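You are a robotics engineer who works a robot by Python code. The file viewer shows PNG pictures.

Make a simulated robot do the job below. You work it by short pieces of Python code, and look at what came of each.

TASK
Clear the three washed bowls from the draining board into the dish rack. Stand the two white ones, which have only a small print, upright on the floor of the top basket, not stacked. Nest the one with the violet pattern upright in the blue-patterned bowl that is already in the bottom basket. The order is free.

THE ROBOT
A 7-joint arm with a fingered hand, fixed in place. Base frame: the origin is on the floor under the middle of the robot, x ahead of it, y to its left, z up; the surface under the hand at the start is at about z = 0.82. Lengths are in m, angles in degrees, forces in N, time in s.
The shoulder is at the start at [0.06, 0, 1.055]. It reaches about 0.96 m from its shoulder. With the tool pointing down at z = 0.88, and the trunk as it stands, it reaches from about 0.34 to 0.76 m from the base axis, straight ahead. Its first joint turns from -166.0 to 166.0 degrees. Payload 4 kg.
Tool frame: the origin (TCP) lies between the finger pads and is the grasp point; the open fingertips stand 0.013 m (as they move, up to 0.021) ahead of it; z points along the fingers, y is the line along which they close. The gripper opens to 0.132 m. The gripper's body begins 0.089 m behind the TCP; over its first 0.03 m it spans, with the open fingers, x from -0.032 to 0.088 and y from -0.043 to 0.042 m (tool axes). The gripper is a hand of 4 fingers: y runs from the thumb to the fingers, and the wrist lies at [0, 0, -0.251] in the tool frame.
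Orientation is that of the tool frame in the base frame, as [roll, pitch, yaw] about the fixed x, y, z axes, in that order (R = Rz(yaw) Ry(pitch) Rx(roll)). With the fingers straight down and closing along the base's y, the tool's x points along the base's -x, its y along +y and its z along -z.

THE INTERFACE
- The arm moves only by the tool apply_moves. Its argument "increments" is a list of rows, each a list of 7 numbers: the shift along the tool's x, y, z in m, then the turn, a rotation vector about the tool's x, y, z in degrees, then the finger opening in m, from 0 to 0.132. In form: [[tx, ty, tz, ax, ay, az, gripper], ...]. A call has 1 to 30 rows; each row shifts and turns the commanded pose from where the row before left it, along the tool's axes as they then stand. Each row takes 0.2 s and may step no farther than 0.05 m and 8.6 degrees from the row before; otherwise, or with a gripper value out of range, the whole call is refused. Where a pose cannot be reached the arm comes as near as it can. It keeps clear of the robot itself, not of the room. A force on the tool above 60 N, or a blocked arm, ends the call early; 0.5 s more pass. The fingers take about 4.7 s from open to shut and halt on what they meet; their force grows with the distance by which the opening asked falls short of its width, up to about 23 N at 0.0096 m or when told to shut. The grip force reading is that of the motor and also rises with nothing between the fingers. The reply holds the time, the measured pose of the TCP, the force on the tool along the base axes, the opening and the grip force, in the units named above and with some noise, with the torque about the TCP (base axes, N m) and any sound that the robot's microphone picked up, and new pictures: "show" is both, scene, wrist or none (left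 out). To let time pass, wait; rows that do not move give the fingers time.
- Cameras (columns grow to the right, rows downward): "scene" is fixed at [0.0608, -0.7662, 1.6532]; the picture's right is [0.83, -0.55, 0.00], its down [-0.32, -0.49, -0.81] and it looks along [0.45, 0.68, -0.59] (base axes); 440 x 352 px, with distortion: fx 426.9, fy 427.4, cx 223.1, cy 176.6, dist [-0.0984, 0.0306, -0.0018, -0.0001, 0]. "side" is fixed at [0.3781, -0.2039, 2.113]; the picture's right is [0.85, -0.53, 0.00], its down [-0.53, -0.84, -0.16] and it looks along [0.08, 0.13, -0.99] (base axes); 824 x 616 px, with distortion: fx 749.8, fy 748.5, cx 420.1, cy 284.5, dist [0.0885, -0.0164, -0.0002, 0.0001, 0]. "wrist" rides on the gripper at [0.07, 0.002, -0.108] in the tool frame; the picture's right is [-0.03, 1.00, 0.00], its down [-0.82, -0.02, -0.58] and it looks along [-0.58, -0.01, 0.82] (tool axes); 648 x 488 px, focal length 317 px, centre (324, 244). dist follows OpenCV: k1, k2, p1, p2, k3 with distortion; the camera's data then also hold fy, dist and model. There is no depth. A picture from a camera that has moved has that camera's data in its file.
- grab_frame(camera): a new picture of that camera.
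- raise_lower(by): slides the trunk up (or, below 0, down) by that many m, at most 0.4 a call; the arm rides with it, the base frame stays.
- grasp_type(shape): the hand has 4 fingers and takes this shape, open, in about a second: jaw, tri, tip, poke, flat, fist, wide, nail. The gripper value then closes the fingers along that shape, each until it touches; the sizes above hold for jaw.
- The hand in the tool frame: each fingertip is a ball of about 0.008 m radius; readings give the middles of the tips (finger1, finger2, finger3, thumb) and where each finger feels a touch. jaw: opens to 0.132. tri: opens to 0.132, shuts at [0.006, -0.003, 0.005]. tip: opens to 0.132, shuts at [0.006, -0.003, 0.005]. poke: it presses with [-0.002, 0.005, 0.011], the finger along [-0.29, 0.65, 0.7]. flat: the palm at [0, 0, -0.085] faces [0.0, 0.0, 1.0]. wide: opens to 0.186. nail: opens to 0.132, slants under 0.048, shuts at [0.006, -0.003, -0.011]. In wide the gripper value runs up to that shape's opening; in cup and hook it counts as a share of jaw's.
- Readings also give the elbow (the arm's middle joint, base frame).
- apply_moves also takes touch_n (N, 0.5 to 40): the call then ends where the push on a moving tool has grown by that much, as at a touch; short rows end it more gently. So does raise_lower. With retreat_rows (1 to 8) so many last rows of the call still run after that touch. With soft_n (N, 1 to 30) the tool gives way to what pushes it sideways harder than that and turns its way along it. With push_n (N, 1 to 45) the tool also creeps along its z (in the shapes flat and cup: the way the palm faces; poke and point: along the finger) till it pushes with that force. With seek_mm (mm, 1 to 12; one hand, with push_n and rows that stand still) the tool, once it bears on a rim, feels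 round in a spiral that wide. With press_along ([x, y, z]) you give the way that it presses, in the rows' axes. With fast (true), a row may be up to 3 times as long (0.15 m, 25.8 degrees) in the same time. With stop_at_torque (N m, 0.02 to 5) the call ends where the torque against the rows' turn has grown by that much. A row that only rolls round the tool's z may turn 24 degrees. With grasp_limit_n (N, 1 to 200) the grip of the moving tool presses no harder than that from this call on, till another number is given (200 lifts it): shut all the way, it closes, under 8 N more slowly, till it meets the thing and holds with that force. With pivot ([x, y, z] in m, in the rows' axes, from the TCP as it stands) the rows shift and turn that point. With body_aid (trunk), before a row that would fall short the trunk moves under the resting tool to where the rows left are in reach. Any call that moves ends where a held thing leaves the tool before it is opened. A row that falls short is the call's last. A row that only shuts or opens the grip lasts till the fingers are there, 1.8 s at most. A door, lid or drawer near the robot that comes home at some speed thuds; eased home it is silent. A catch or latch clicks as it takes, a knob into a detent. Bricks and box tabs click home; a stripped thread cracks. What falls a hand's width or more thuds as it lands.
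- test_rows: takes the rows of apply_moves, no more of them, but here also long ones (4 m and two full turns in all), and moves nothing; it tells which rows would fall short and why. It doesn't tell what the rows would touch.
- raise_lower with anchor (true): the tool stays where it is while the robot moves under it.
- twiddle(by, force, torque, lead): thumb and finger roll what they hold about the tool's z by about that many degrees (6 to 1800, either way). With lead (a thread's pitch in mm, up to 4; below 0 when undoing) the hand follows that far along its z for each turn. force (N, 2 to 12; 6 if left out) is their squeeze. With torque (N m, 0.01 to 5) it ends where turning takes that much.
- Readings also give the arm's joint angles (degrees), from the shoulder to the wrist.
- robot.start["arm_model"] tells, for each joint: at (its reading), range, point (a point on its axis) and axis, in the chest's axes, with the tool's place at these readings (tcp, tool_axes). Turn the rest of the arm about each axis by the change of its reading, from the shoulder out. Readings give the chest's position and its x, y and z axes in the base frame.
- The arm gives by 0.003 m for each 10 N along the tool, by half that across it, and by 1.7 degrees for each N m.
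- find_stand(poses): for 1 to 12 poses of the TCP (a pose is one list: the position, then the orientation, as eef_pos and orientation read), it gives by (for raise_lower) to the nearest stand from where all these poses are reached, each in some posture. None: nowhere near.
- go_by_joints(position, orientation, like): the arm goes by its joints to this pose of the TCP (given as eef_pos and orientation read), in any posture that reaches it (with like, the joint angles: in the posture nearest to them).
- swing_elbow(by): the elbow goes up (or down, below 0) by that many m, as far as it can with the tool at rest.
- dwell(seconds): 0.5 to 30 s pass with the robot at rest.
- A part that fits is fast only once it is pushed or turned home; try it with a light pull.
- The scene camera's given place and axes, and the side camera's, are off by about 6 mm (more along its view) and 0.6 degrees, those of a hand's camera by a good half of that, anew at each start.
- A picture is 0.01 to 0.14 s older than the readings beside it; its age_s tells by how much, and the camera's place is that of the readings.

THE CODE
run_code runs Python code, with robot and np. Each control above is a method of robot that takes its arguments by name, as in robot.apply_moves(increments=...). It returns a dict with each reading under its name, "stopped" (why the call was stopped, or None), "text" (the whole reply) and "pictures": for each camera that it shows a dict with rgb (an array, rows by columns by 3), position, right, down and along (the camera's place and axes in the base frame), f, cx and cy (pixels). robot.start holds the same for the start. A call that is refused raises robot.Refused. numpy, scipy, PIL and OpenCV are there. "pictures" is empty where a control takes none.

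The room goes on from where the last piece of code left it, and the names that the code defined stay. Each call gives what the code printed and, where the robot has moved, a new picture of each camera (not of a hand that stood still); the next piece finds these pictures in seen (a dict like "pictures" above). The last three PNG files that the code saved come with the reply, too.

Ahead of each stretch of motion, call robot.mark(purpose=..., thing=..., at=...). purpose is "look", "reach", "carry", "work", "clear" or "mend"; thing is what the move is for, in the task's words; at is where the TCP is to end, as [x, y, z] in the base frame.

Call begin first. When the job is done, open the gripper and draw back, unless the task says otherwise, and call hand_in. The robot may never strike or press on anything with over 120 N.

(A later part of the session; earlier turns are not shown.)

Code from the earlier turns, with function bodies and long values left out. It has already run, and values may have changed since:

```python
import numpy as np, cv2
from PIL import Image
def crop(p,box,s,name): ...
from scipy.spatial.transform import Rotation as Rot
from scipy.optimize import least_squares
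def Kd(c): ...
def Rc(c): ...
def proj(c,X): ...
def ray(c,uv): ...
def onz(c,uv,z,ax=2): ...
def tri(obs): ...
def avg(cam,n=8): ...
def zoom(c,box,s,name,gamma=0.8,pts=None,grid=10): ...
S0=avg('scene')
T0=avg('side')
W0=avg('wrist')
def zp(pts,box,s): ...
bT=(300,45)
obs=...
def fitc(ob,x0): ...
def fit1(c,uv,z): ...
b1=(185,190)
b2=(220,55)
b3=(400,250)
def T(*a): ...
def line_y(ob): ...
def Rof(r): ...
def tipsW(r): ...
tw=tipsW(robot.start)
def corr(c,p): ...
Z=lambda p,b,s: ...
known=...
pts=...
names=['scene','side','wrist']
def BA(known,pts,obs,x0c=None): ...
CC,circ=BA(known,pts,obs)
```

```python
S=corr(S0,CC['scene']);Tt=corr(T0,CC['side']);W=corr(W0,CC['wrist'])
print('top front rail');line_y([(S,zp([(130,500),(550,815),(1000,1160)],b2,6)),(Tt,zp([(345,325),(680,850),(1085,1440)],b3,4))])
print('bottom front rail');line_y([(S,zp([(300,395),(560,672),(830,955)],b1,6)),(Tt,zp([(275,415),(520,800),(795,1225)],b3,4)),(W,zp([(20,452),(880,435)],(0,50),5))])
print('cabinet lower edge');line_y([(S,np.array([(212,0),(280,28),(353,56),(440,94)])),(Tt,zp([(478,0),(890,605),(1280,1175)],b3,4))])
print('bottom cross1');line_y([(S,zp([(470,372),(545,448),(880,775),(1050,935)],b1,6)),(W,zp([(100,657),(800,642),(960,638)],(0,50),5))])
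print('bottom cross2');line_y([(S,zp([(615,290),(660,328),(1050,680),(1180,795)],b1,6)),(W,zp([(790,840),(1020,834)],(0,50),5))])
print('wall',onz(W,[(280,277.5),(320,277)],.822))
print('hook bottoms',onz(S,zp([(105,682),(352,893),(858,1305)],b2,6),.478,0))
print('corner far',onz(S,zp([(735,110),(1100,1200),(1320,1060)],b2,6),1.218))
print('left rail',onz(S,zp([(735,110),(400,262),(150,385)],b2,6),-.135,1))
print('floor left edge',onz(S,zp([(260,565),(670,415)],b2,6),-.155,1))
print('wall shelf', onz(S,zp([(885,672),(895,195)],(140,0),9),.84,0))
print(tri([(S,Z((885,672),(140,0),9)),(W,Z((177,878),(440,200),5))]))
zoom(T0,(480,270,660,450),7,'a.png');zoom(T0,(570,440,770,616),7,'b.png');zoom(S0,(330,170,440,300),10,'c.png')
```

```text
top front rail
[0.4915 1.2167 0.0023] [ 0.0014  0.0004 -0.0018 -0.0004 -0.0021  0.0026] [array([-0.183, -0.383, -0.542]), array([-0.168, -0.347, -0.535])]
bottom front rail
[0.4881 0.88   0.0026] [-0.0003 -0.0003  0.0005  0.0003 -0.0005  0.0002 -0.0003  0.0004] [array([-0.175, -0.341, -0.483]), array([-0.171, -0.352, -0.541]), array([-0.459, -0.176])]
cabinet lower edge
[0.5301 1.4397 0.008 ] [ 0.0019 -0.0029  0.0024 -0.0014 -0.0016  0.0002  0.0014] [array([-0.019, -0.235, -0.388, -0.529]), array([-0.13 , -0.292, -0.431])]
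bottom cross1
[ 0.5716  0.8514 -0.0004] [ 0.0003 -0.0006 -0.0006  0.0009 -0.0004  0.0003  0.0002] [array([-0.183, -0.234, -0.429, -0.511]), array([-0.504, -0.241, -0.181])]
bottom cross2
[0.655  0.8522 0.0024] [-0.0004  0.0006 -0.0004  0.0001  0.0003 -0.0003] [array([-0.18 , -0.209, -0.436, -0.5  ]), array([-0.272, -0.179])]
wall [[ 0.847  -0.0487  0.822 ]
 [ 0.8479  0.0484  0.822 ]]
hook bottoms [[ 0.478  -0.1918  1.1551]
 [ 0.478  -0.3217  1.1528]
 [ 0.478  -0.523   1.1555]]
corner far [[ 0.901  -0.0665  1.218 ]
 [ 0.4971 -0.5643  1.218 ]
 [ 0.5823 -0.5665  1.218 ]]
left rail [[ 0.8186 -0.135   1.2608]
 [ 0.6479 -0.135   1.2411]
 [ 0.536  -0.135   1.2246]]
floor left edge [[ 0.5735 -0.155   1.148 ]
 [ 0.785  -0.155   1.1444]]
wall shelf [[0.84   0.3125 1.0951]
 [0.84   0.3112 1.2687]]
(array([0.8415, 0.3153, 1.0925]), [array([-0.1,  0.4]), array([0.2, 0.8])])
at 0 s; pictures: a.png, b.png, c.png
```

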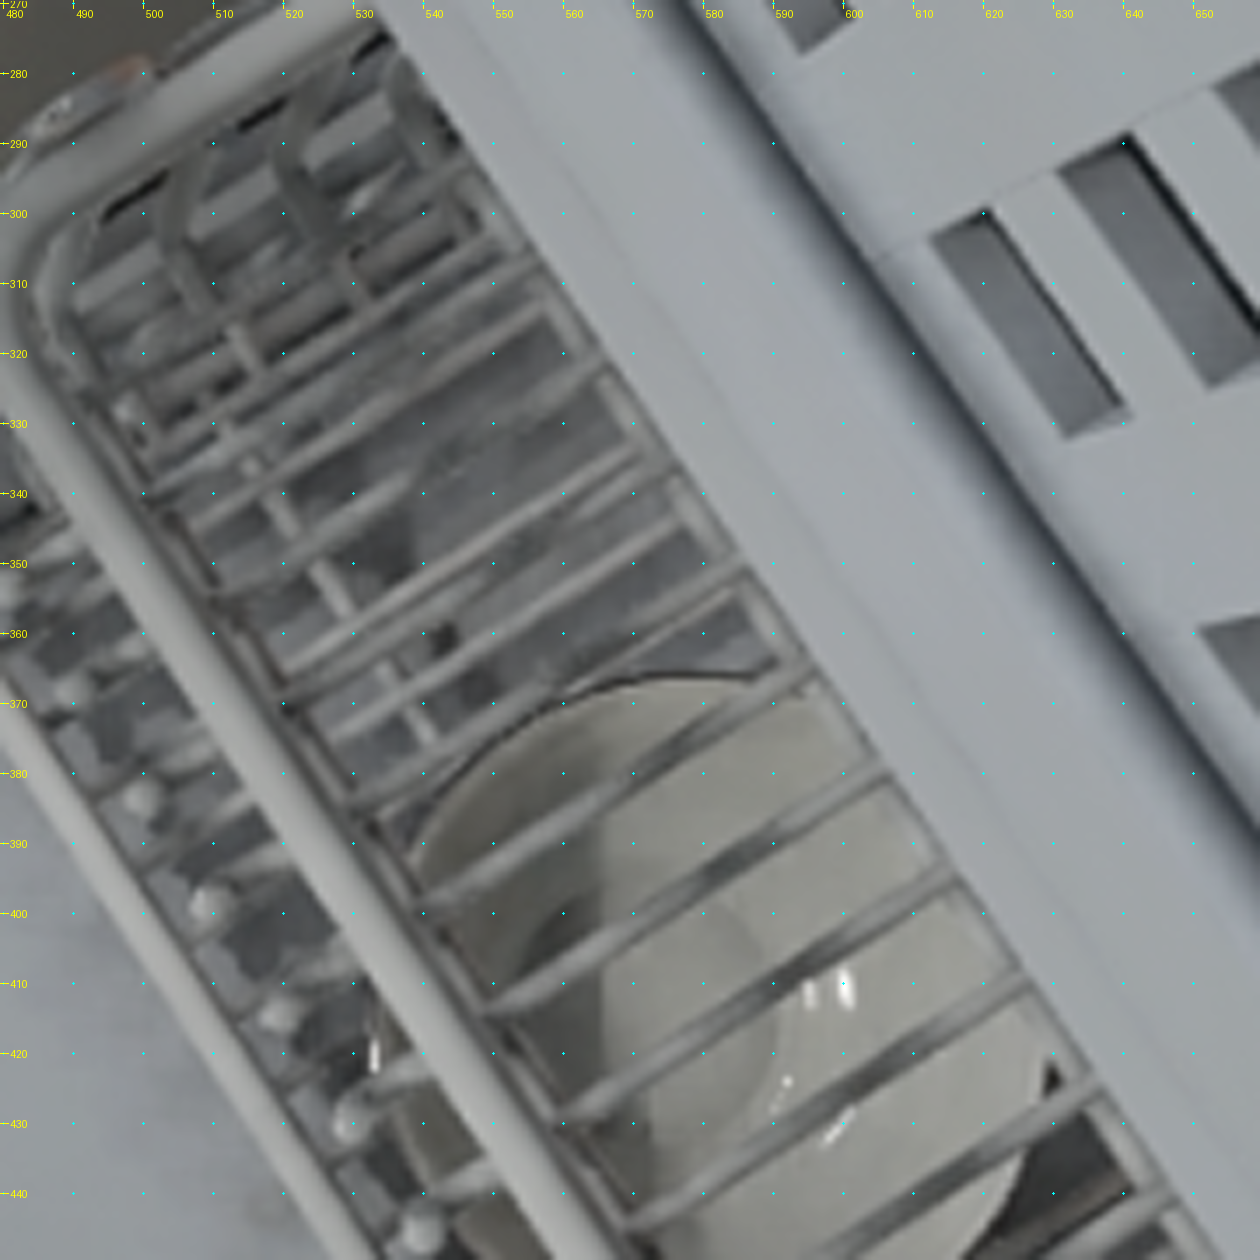

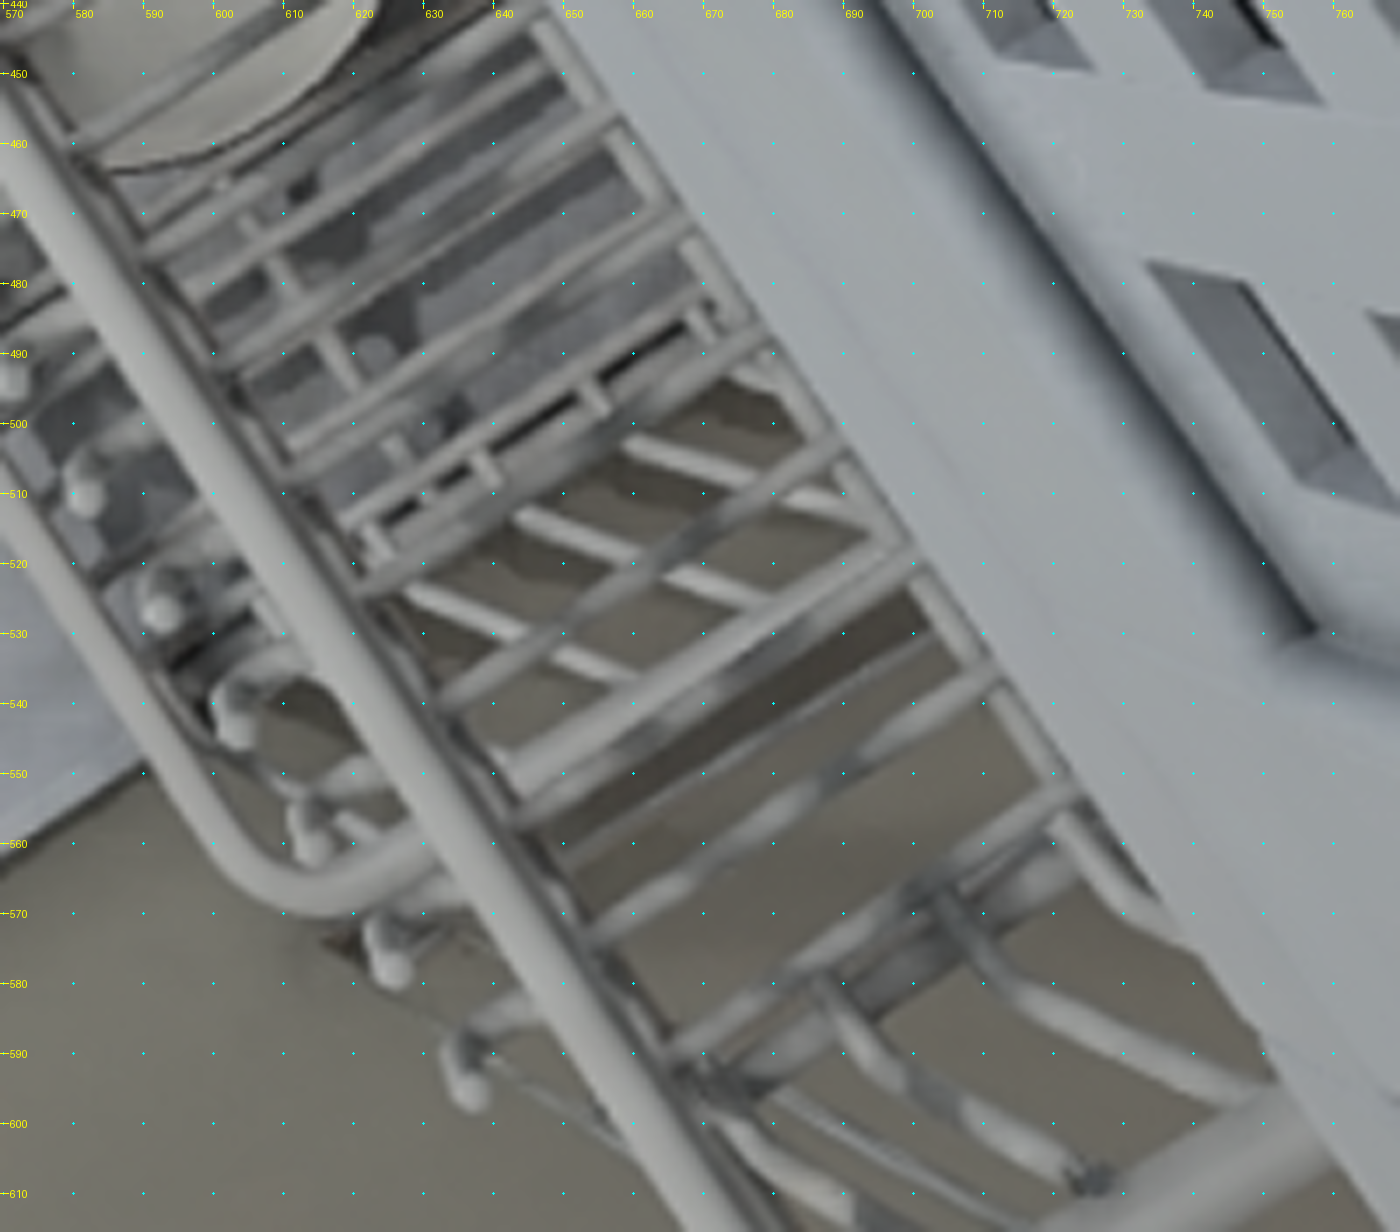

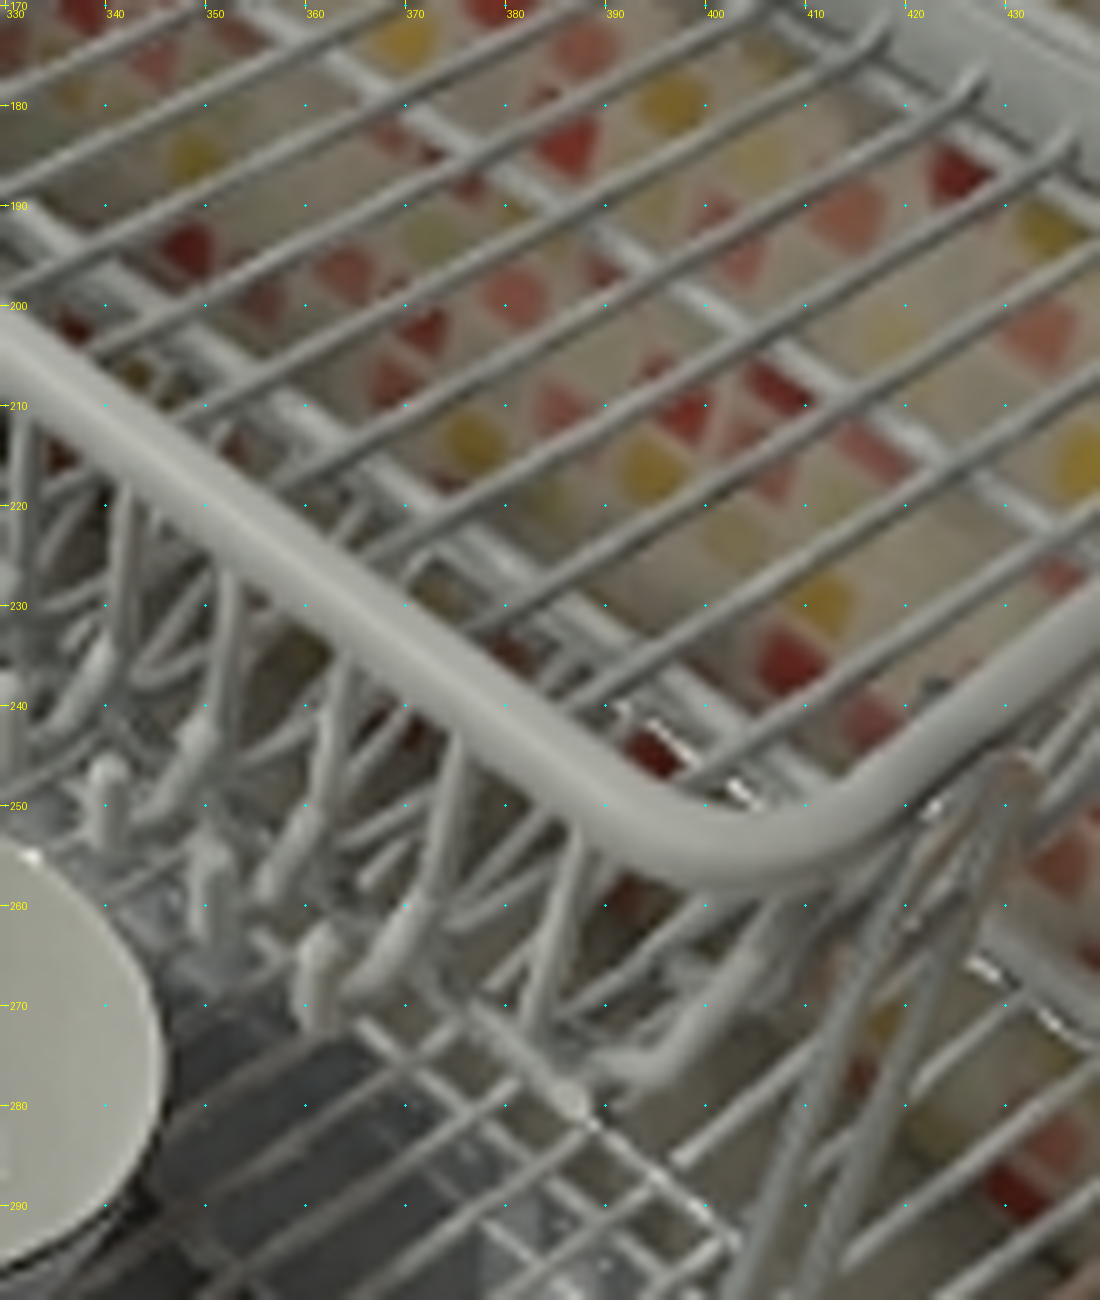

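```python
print('top cross1');L=line_y([(S,np.r_[zp([(328,568),(500,695),(680,822)],b2,6),zp([(310,420),(690,690)],(330,170),10)]),(Tt,np.r_[zp([(565,320),(770,615),(1130,1150)],(480,270),7),zp([(560,60),(945,615),(1020,730)],(570,440),7)])])
zf=L[1]
print('cross2',onz(S,zp([(540,512),(1080,890)],b2,6),zf))
print('cross3',onz(S,zp([(720,465),(1230,790)],b2,6),zf))
print('wires side',onz(Tt,np.r_[zp([(400,320),(550,500),(600,640),(650,750),(700,870),(750,975),(830,1095)],(480,270),7),zp([(350,140),(450,225),(500,340),(600,430),(650,570),(700,700),(800,805),(850,935)],(570,440),7)],zf+.004))
print('wires scene',onz(S,zp([(200,210),(300,252),(400,305),(500,355),(600,415),(700,482),(800,555),(900,635)],(330,170),10),zf+.004))
# profile overlay
def ring(c,r,z,n=60):
    a=np.linspace(0,2*np.pi,n); return np.c_[c[0]+r*np.cos(a),c[1]+r*np.sin(a),np.full(n,z)]
zoom(S0,(135,115,245,215),11,'a.png',gamma=.6,grid=0,pts=proj(S,np.r_[ring(circ['A'],.063,.875),ring(circ['A'],.053,.845),ring(circ['A'],.03,.823),ring(circ['V'],.064,.875),ring(circ['V'],.048,.845)]))
def enh(c,box,s,name):
    im=c['rgb'][box[1]:box[3],box[0]:box[2]].astype(float);lo,hi=np.percentile(im,[1,97]);im=np.clip((im-lo)/(hi-lo),0,1)*255
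    Image.fromarray(cv2.resize(im.astype(np.uint8),None,fx=s,fy=s,interpolation=cv2.INTER_CUBIC)).save(name)
enh(S0,(135,115,245,215),11,'b.png')
```

```text
top cross1
[0.5923 1.1471 0.0031] [ 0.001  -0.0008 -0.0001 -0.0004  0.0004 -0.0005  0.0005  0.0004 -0.0008  0.0004 -0.    ] [array([-0.169, -0.264, -0.349, -0.419, -0.504]), array([-0.2  , -0.265, -0.377, -0.397, -0.507, -0.529])]
cross2 [[ 0.6855 -0.184   1.1471]
 [ 0.6717 -0.4445  1.1471]]
cross3 [[ 0.7688 -0.1975  1.1471]
 [ 0.7561 -0.4405  1.1471]]
wires side [[ 0.5659 -0.1838  1.1511]
 [ 0.5704 -0.2259  1.1511]
 [ 0.5637 -0.2518  1.1511]
 [ 0.5601 -0.273   1.1511]
 [ 0.5555 -0.2955  1.1511]
 [ 0.5524 -0.3155  1.1511]
 [ 0.5524 -0.3404  1.1511]
 [ 0.5513 -0.3877  1.1511]
 [ 0.5576 -0.4087  1.1511]
 [ 0.5536 -0.4291  1.1511]
 [ 0.5594 -0.4505  1.1511]
 [ 0.553  -0.4738  1.1511]
 [ 0.5475 -0.4955  1.1511]
 [ 0.5518 -0.5181  1.1511]
 [ 0.5464 -0.5393  1.1511]]
wires scene [[ 0.6168 -0.368   1.1511]
 [ 0.623  -0.3878  1.1511]
 [ 0.6265 -0.4093  1.1511]
 [ 0.6307 -0.4296  1.1511]
 [ 0.6325 -0.4513  1.1511]
 [ 0.6327 -0.4735  1.1511]
 [ 0.6316 -0.496   1.1511]
 [ 0.6291 -0.5187  1.1511]]
at 0 s; pictures: a.png, b.png
```

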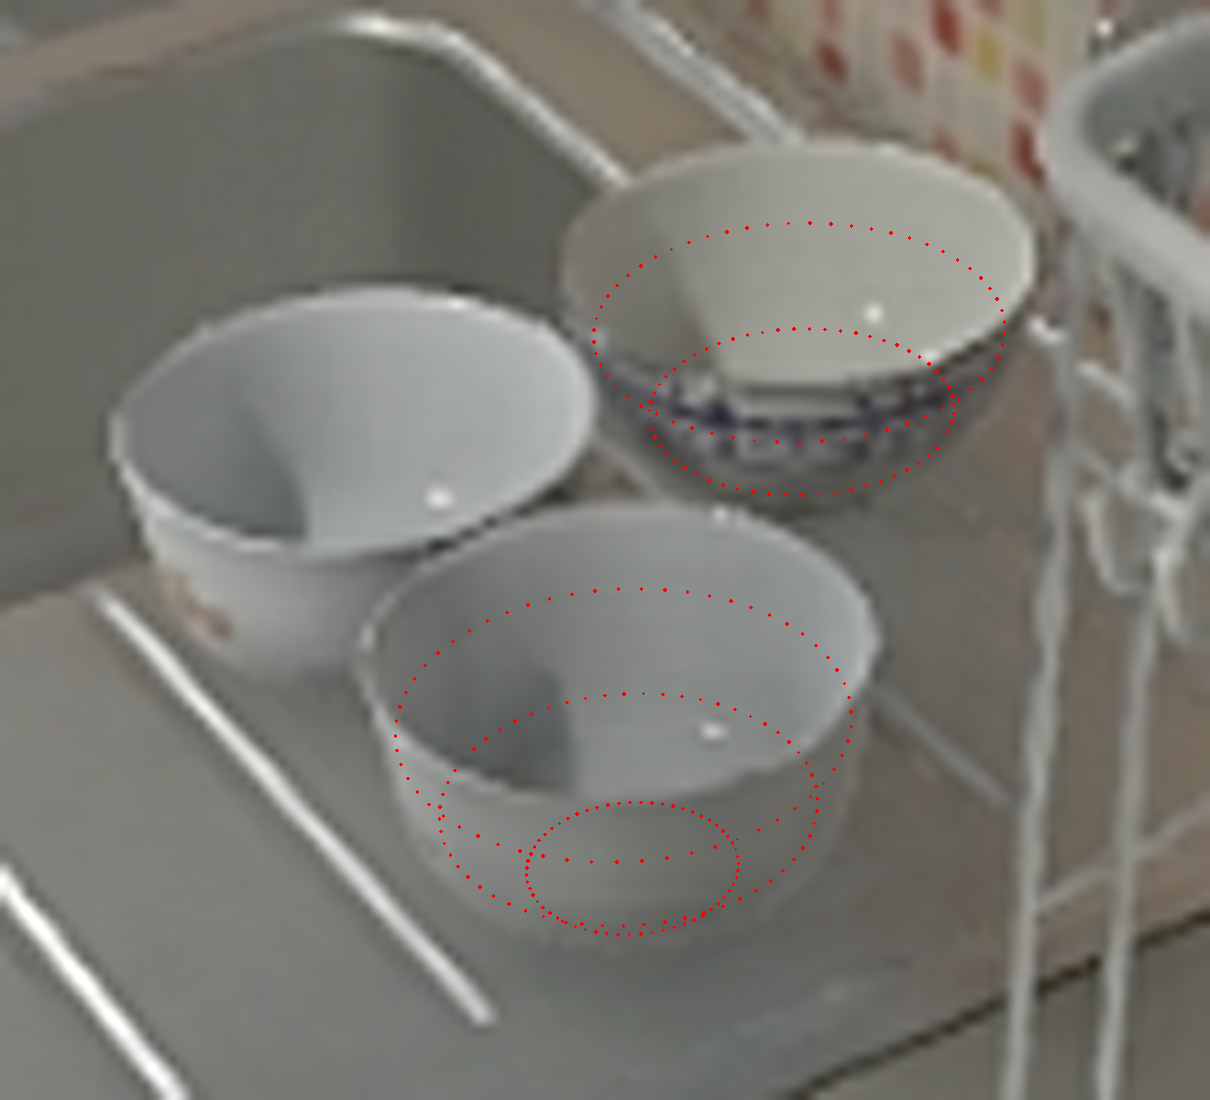

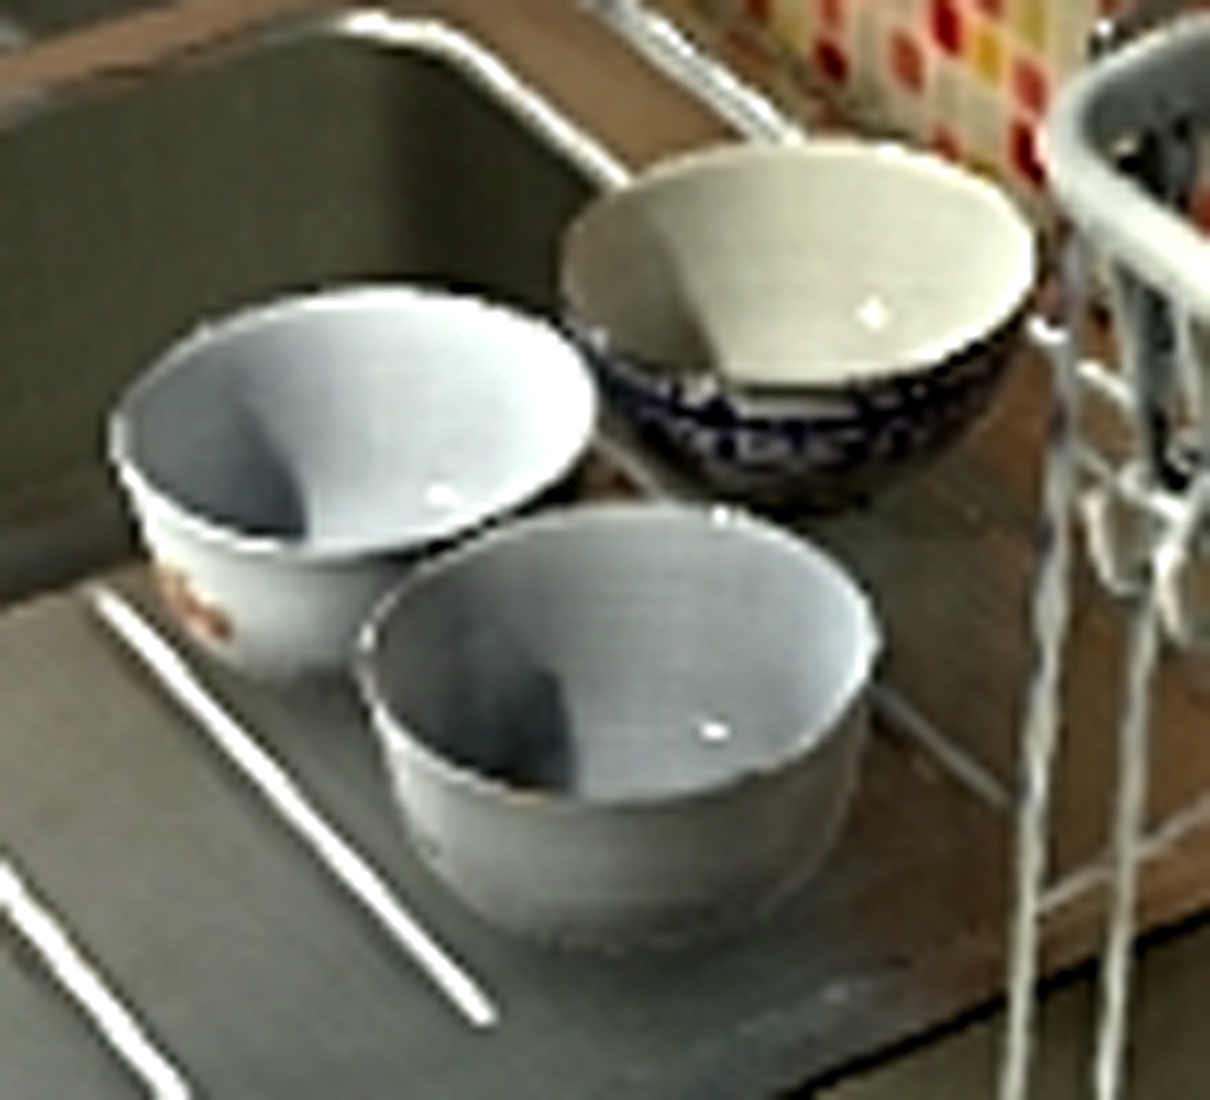

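```python
import time
from scipy.interpolate import CubicSpline, PchipInterpolator
from scipy.spatial import cKDTree
print('shelf front',onz(S,zp([(355,812),(345,672)],(140,0),9),.3135,1))
print('handles',onz(Tt,zp([(195,625),(432,985)],(400,40),5),.497,0))
ez=np.array([0,0,1.])
def gR(az,al,be):
    "az: azimuth of the outward normal at the pinch, al: wall slope, be: lean in the wall's plane (camera below)"
    az,al,be=np.radians([az,al,be]); n=np.array([np.cos(az),np.sin(az),0]); t=np.cross(n,ez)
    u=np.cos(al)*ez+np.sin(al)*n; m=np.cos(al)*n-np.sin(al)*ez
    z=-(np.cos(be)*u+np.sin(be)*t); y=-m; return np.c_[np.cross(y,z),y,z]
def gP(c,zr,r,az,al,be,d):
    "TCP: r = mid-wall radius at rim, d = depth of TCP under rim"
    a=np.radians(az); n=np.array([np.cos(a),np.sin(a),0]); t=np.cross(n,ez)
    return np.array([c[0],c[1],zr-d])+n*(r-d*np.tan(np.radians(al))-.002)-t*.005*np.sin(np.radians(be))
def seg(a,b,r,st=.004):
    a,b=np.array(a,float),np.array(b,float);n=max(2,int(np.linalg.norm(b-a)/st)+1); return np.c_[np.linspace(a,b,n),np.full(n,r)]
OB={}
OB['toprail']=np.r_[seg((.4915,-.14,1.215),(.4915,-.565,1.215),.010),seg((.4915,-.135,1.217),(.82,-.135,1.26),.010),seg((.4915,-.57,1.217),(.82,-.57,1.26),.010)]
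OB['hooks']=np.r_[seg((.475,-.18,1.172),(.475,-.525,1.172),.005),seg((.477,-.18,1.155),(.477,-.525,1.155),.006),seg((.505,-.16,1.147),(.505,-.545,1.147),.006),seg((.5,-.16,1.18),(.5,-.545,1.18),.006)]
OB['botrail']=np.r_[seg((.488,-.14,.88),(.488,-.565,.88),.008),seg((.488,-.135,.88),(.82,-.135,.925),.008)]
OB['posts']=np.r_[seg((.505,-.112,.82),(.52,-.12,1.235),.005),seg((.53,-.112,.82),(.54,-.12,1.235),.005),seg((.505,-.585,.82),(.52,-.585,1.235),.005)]
OB['cab']=np.concatenate([seg((.53,-.7,z),(.53,.6,z),.001) for z in np.arange(1.44,1.7,.01)]+[seg((x,-.7,1.44),(x,.6,1.44),.001) for x in np.arange(.53,.8,.01)])
OB['handles']=np.r_[seg((.497,-.03,1.46),(.497,-.03,1.65),.007),seg((.497,-.10,1.46),(.497,-.10,1.65),.007)]
OB['shelf']=np.r_[seg((.61,.313,1.09),(.84,.313,1.09),.004),seg((.61,.313,1.09),(.61,.313,1.14),.004),seg((.61,.313,1.135),(.61,.8,1.135),.004),seg((.61,.313,1.135),(.84,.313,1.27),.004)]
TR={k:cKDTree(v[:,:3]) for k,v in OB.items()}
def boxs(lo,hi,r=.006,st=.008):
    g=[np.linspace(l+r,h-r,max(2,int((h-l)/st))) for l,h in zip(lo,hi)]; P=np.array(np.meshgrid(*g)).reshape(3,-1).T; return np.c_[P,np.full(len(P),r)]
def hand(op):
    H={}; y=op/2+.008; f=[]
    for sx in(-.018,.018):
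        for sy in(-1,1):
            f+=[seg((sx,sy*y,.005),(sx,sy*y,-.02),.0085),seg((sx,sy*y,-.02),(sx,sy*(.04+op*.22),-.042),.0105),seg((sx,sy*(.04+op*.22),-.042),(sx,sy*.03,-.089),.012)]
    H['fing']=np.concatenate(f)
    H['palm']=np.r_[boxs((-.034,-.044,-.135),(.034,.044,-.087),.012),boxs((-.055,-.015,-.17),(-.02,.015,-.12))]
    H['cam']=boxs((.03,-.018,-.135),(.09,.018,-.09))
    H['wrist']=np.r_[seg((0,0,-.14),(0,0,-.22),.033),[[0,0,-.251,.040]]]
    return H
def clear(p,R,op,extra=None,top=3):
    H=hand(op); res=[]
    if extra is not None: H['bowl']=extra
    for hk,h in H.items():
        X=p+h[:,:3]@R.T
        for k,tr in TR.items():
            d,i=tr.query(X); res.append((round(float((d-h[:,3]-OB[k][i,3]).min()),3),hk,k))
    return sorted(res)[:top]
for az in(-120,-130,-140):
  for be in(20,25,30):
    R=gR(az,8,be);p=gP((.597,-.43),1.233,.068,az,8,be,.02);print(az,be,p,clear(p,R,.035))
for az in(-135,-150,-165,-180):
  for be in(0,10,20):
    R=gR(az,23,be);p=gP(circ['U'],.948,.072,az,23,be,.012);print(az,be,p,clear(p,R,.03))
zoom(T0,(160,20,400,290),4,'a.png',grid=0,pts=proj(Tt,np.r_[ring((.4068,.0667),.04,1.5527),ring((.4068,.0667),.033,1.48),np.array(robot.start['eef_pos'])+np.array([[-.055,y,z] for y in(-.015,.015) for z in(-.17,-.12)])@Rof(robot.start).T]))
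```

```text
shelf front [[0.6199 0.3135 1.0966]
 [0.6197 0.3135 1.1472]]
handles [[ 0.497  -0.0426  1.5155]
 [ 0.497  -0.1144  1.514 ]]
-120 20 [ 0.5669 -0.4856  1.213 ] [(0.011, 'fing', 'toprail'), (0.013, 'wrist', 'cab'), (0.031, 'fing', 'hooks')]
-120 25 [ 0.5672 -0.4858  1.213 ] [(0.008, 'fing', 'toprail'), (0.029, 'wrist', 'cab'), (0.032, 'fing', 'hooks')]
-120 30 [ 0.5676 -0.486   1.213 ] [(0.004, 'fing', 'toprail'), (0.032, 'cam', 'toprail'), (0.032, 'fing', 'hooks')]
-130 20 [ 0.5577 -0.4795  1.213 ] [(0.004, 'fing', 'toprail'), (0.018, 'wrist', 'cab'), (0.022, 'fing', 'hooks')]
-130 25 [ 0.558  -0.4798  1.213 ] [(0.001, 'fing', 'toprail'), (0.022, 'fing', 'hooks'), (0.033, 'wrist', 'cab')]
-130 30 [ 0.5583 -0.48    1.213 ] [(-0.003, 'fing', 'toprail'), (0.022, 'fing', 'hooks'), (0.03, 'cam', 'toprail')]
-140 20 [ 0.5497 -0.4719  1.213 ] [(-0.002, 'fing', 'toprail'), (0.014, 'fing', 'hooks'), (0.02, 'wrist', 'cab')]
-140 25 [ 0.55   -0.4722  1.213 ] [(-0.004, 'fing', 'toprail'), (0.014, 'fing', 'hooks'), (0.032, 'wrist', 'cab')]
-140 30 [ 0.5502 -0.4725  1.213 ] [(-0.007, 'fing', 'toprail'), (0.014, 'fing', 'hooks'), (0.027, 'cam', 'toprail')]
-135 0 [ 0.5344 -0.3907  0.936 ] [(-0.034, 'wrist', 'hooks'), (0.005, 'wrist', 'toprail'), (0.03, 'fing', 'botrail')]
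-135 10 [ 0.535  -0.3913  0.936 ] [(-0.005, 'wrist', 'hooks'), (0.026, 'wrist', 'toprail'), (0.029, 'fing', 'botrail')]
-135 20 [ 0.5356 -0.3919  0.936 ] [(0.02, 'wrist', 'hooks'), (0.028, 'fing', 'botrail'), (0.041, 'palm', 'hooks')]
-150 0 [ 0.5241 -0.3773  0.936 ] [(-0.009, 'wrist', 'hooks'), (0.021, 'wrist', 'toprail'), (0.027, 'fing', 'botrail')]
-150 10 [ 0.5245 -0.378   0.936 ] [(0.01, 'wrist', 'hooks'), (0.025, 'fing', 'botrail'), (0.039, 'wrist', 'toprail')]
-150 20 [ 0.525  -0.3787  0.936 ] [(0.023, 'fing', 'botrail'), (0.027, 'wrist', 'hooks'), (0.047, 'palm', 'hooks')]
-165 0 [ 0.5176 -0.3616  0.936 ] [(0.007, 'wrist', 'hooks'), (0.026, 'fing', 'botrail'), (0.034, 'wrist', 'toprail')]
-165 10 [ 0.5178 -0.3625  0.936 ] [(0.015, 'wrist', 'hooks'), (0.024, 'fing', 'botrail'), (0.044, 'wrist', 'toprail')]
-165 20 [ 0.5181 -0.3633  0.936 ] [(0.022, 'fing', 'botrail'), (0.024, 'wrist', 'hooks'), (0.049, 'palm', 'hooks')]
-180 0 [ 0.5154 -0.3448  0.936 ] [(0.011, 'wrist', 'hooks'), (0.027, 'fing', 'botrail'), (0.038, 'wrist', 'toprail')]
-180 10 [ 0.5154 -0.3457  0.936 ] [(0.011, 'wrist', 'hooks'), (0.024, 'fing', 'botrail'), (0.039, 'wrist', 'toprail')]
-180 20 [ 0.5154 -0.3465  0.936 ] [(0.008, 'wrist', 'hooks'), (0.022, 'fing', 'botrail'), (0.042, 'wrist', 'toprail')]
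at 0 s; pictures: a.png
```

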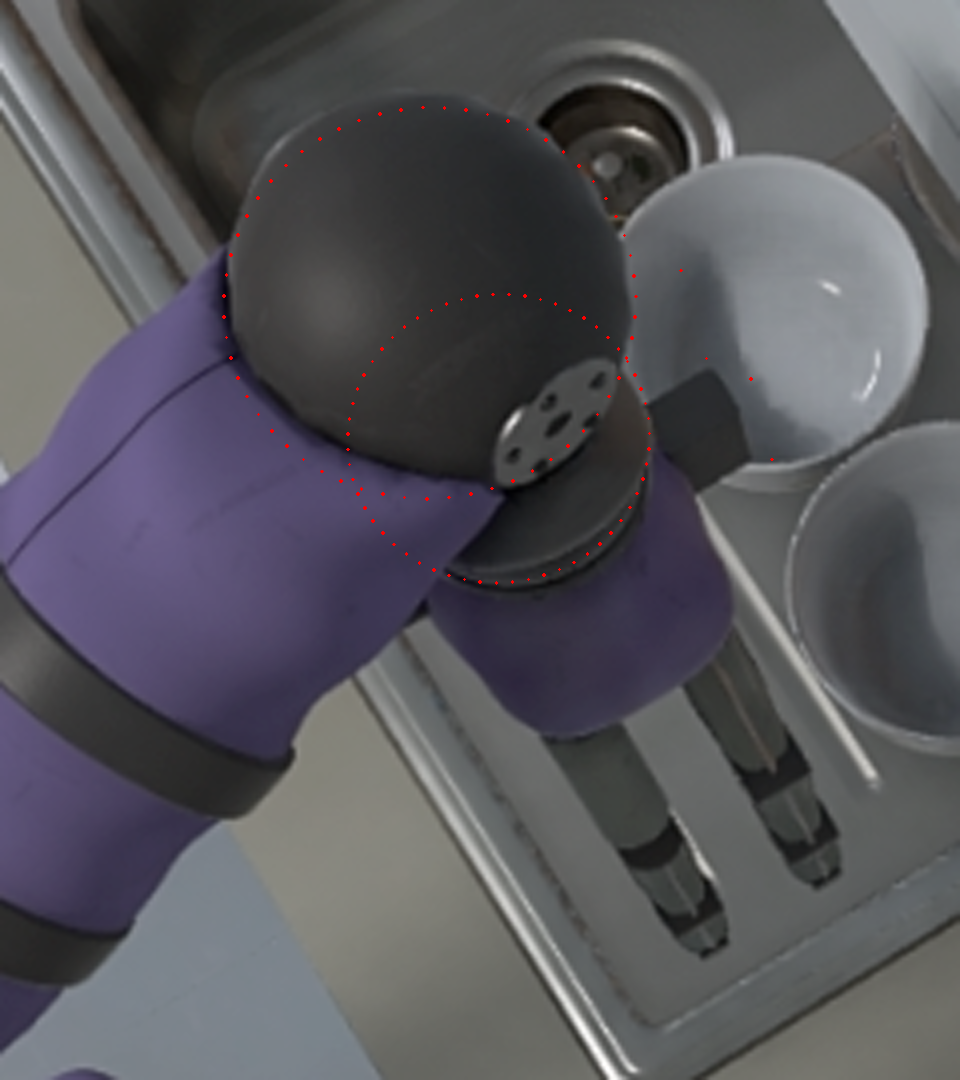

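```python
last=robot.start
cmd={'p':np.array(last['eef_pos']),'R':Rof(last),'g':.132}
def path(wps,v=.035,w=6.,gfrac=1.,ease=True):
    "wps: list of (p,R,g); smooth curve from the commanded pose through them"
    ps=np.array([cmd['p']]+[x[0] for x in wps]); Rs=[cmd['R']]+[x[1] for x in wps]; gs=[cmd['g']]+[x[2] for x in wps]
    rv=np.array([Rot.from_matrix(R@Rs[0].T).as_rotvec() for R in Rs])
    d=np.maximum(np.linalg.norm(np.diff(ps,axis=0),axis=1)/v,np.degrees(np.linalg.norm(np.diff(rv,axis=0),axis=1))/w)+1e-6
    s=np.r_[0,np.cumsum(d)]; F=PchipInterpolator(s,np.c_[ps,rv,gs])
    u=np.linspace(0,s[-1],600); Q=F(u)
    L=np.r_[0,np.cumsum(np.maximum(np.linalg.norm(np.diff(Q[:,:3],axis=0),axis=1)/v,np.degrees(np.linalg.norm(np.diff(Q[:,3:6],axis=0),axis=1))/w)+1e-12)]
    n=1
    while True:
        k=np.arange(n); prof=np.minimum(1,np.minimum(k+1,n-k)/2.6) if ease else np.ones(n)
        if prof.sum()>=L[-1]: break
        n+=1
    Q=F(np.interp(np.cumsum(prof)/prof.sum()*L[-1],L,u))
    return [(q[:3],Rot.from_rotvec(q[3:6]).as_matrix()@Rs[0],float(np.clip(q[6],0,.132))) for q in Q]
def rows(poses):
    p,R=cmd['p'],cmd['R'];out=[]
    for q,Q,g in poses:
        out.append([*map(float,R.T@(q-p)),*map(float,np.degrees(Rot.from_matrix(R.T@Q).as_rotvec())),g]);p,R=q,Q
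    return out
def run(poses,**kw):
    global last
    assert len(poses)<=30,len(poses)
    last=robot.apply_moves(increments=rows(poses),**kw)
    if last['stopped']: cmd.update(p=np.array(last['eef_pos']),R=Rof(last),g=poses[-1][2])
    else: cmd.update(p=poses[-1][0],R=poses[-1][1],g=poses[-1][2])
    print(last['text']); print('err',np.array(last['eef_pos'])-poses[-1][0],np.degrees(Rot.from_matrix(Rof(last)@poses[-1][1].T).as_rotvec()))
    return last
def check(poses,extra=None,op=None):
    for i,(p,R,g) in enumerate(poses): print(i,p,clear(p,R,g if op is None else op,extra,2))
    print(robot.test_rows(increments=rows(poses))['text'])
RA=gR(-90,8,25); pA=gP(circ['A'],.900,.068,-90,8,25,.02)
pre=pA-RA[:,2]*.07
ps=path([(pre,RA,.04)],v=.04)
ps=[(p,R,.04) for p,R,g in ps]
print(len(ps),pA,pre); print(robot.test_rows(increments=rows(ps))['text'])
RP=gR(-115,8,25);pP=gP((.605,-.43),1.233,.068,-115,8,25,.02)
eul=lambda R:list(Rot.from_matrix(R).as_euler('xyz',degrees=True))
RV=gR(-150,23,15);pV=gP(circ['U'],.948,.072,-150,23,15,.012)
print(robot.find_stand(poses=[[*pA,*eul(RA)],[*pP,*eul(RP)],[*pV,*eul(RV)]])['text'])
robot.mark(purpose='reach',thing='first white bowl',at=list(pA))
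run(ps)
```

```text
12 [0.5618 0.0937 0.88  ] [0.5323 0.0849 0.9428]
every row is in reach
fingertips at the last pose, as now bent (base frame): [[0.519, 0.16, 0.942], [0.552, 0.158, 0.957], [0.552, 0.012, 0.936], [0.519, 0.014, 0.921]]
by: None
clock: 2.9
eef_pos: [0.5341, 0.0859, 0.9423]
orientation: [170.8, 24.7, 176.2]
force: [0.2, -0.3, 0.4]
ft_torque: [0.01, 0.0, 0.0]
opening: 0.0395
grasp_force: 0.0
shape: jaw
fingertips: [[0.0186, 0.0284, 0.0053], [-0.0181, 0.0272, 0.0052], [-0.0179, -0.0283, 0.0048], [0.0182, -0.0277, 0.0057]]
joint angles: [4.0, 15.8, 13.8, 125.6, 0.9, 13.1, -80.6]
elbow: [0.1927, 0.0035, 1.4011]
joints allow a turn about the tool's z of: [320.0, -160.0]
trunk travel left (down, up): [-0.5, 0.09]
chest position: [0.0005, 0.0002, 1.0558]
chest axes: [[1.0, -0.0002, -0.0001], [0.0002, 1.0, 0.0], [0.0001, 0.0, 1.0]]
err [ 0.0018  0.001  -0.0005] [0.3519 0.0172 0.0743]
at 3 s; pictures: scene, wrist, side
```

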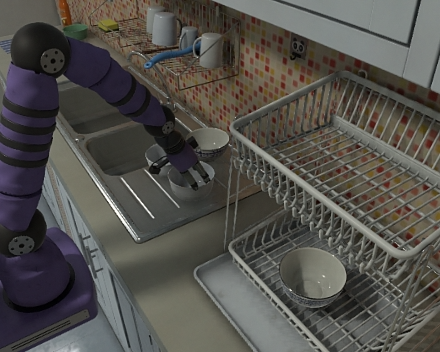

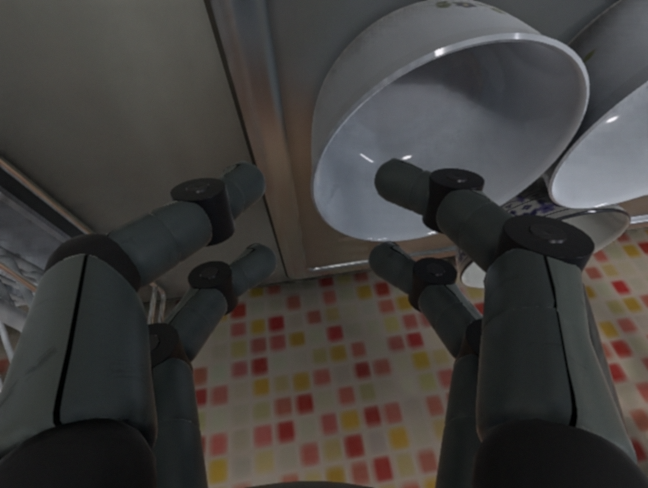

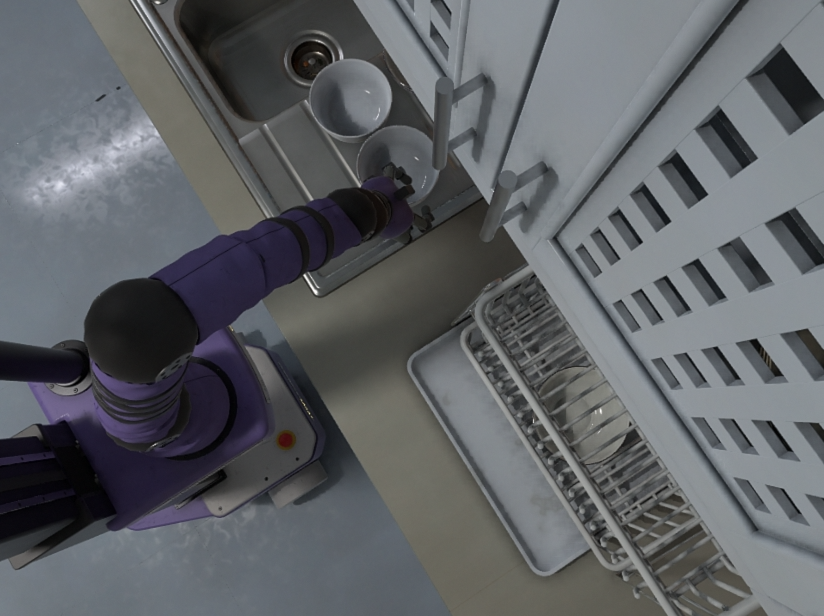

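```python
for n,p,R in(('A',pA,RA),('P',pP,RP),('V',pV,RV)):
    print(n,p,eul(R),robot.find_stand(poses=[[*map(float,p),*map(float,eul(R))]])['text'])
    print(robot.test_rows(increments=rows([(p,R,.04)]))['text'])
def cams(n=4):
    out=[]
    for k in names:
        c=avg(k,n);c['name']=k;out.append(c)
    return out
S1,T1,W1=cams();r1=last
zoom(W1,(290,0,648,300),4,'a.png',grid=20);zoom(W1,(0,130,648,488),2,'b.png',grid=20,gamma=.6);zoom(S1,(130,90,250,220),9,'c.png',pts=proj(corr(S1,CC['scene']),tipsW(last)))
```

```text
A [0.5618 0.0937 0.88  ] [np.float64(171.18536982177483), np.float64(24.740261150794247), np.float64(176.2868551568641)] by: 0.0
every row is in reach
fingertips at the last pose, as now bent (base frame): [[0.549, 0.124, 0.872], [0.581, 0.122, 0.887], [0.581, 0.066, 0.88], [0.549, 0.068, 0.865]]
P [ 0.5802 -0.4882  1.213 ] [np.float64(171.18536982177483), np.float64(24.740261150794247), np.float64(151.28685515686414)] by: None
would fall short: row 1 (row 1: the arm is stretched; short by 0.037 m and 1.0 degrees; no clear posture reaches the last pose from here; it does with the tool turned by [-13.0, -27.0, -4.0] degrees about the base axes; with body_aid the robot looks for a place from which the rows are in reach)
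fingertips at the last pose, as now bent (base frame): [[0.581, -0.455, 1.204], [0.609, -0.471, 1.22], [0.586, -0.521, 1.212], [0.557, -0.506, 1.197]]
V [ 0.5247 -0.3784  0.936 ] [np.float64(156.27697627394357), np.float64(13.782934011141922), np.float64(114.02313045304334)] by: 0.0
every row is in reach
fingertips at the last pose, as now bent (base frame): [[0.543, -0.349, 0.938], [0.557, -0.381, 0.947], [0.513, -0.407, 0.925], [0.499, -0.375, 0.916]]
at 3 s; pictures: scene, wrist, side, a.png, b.png, c.png
```

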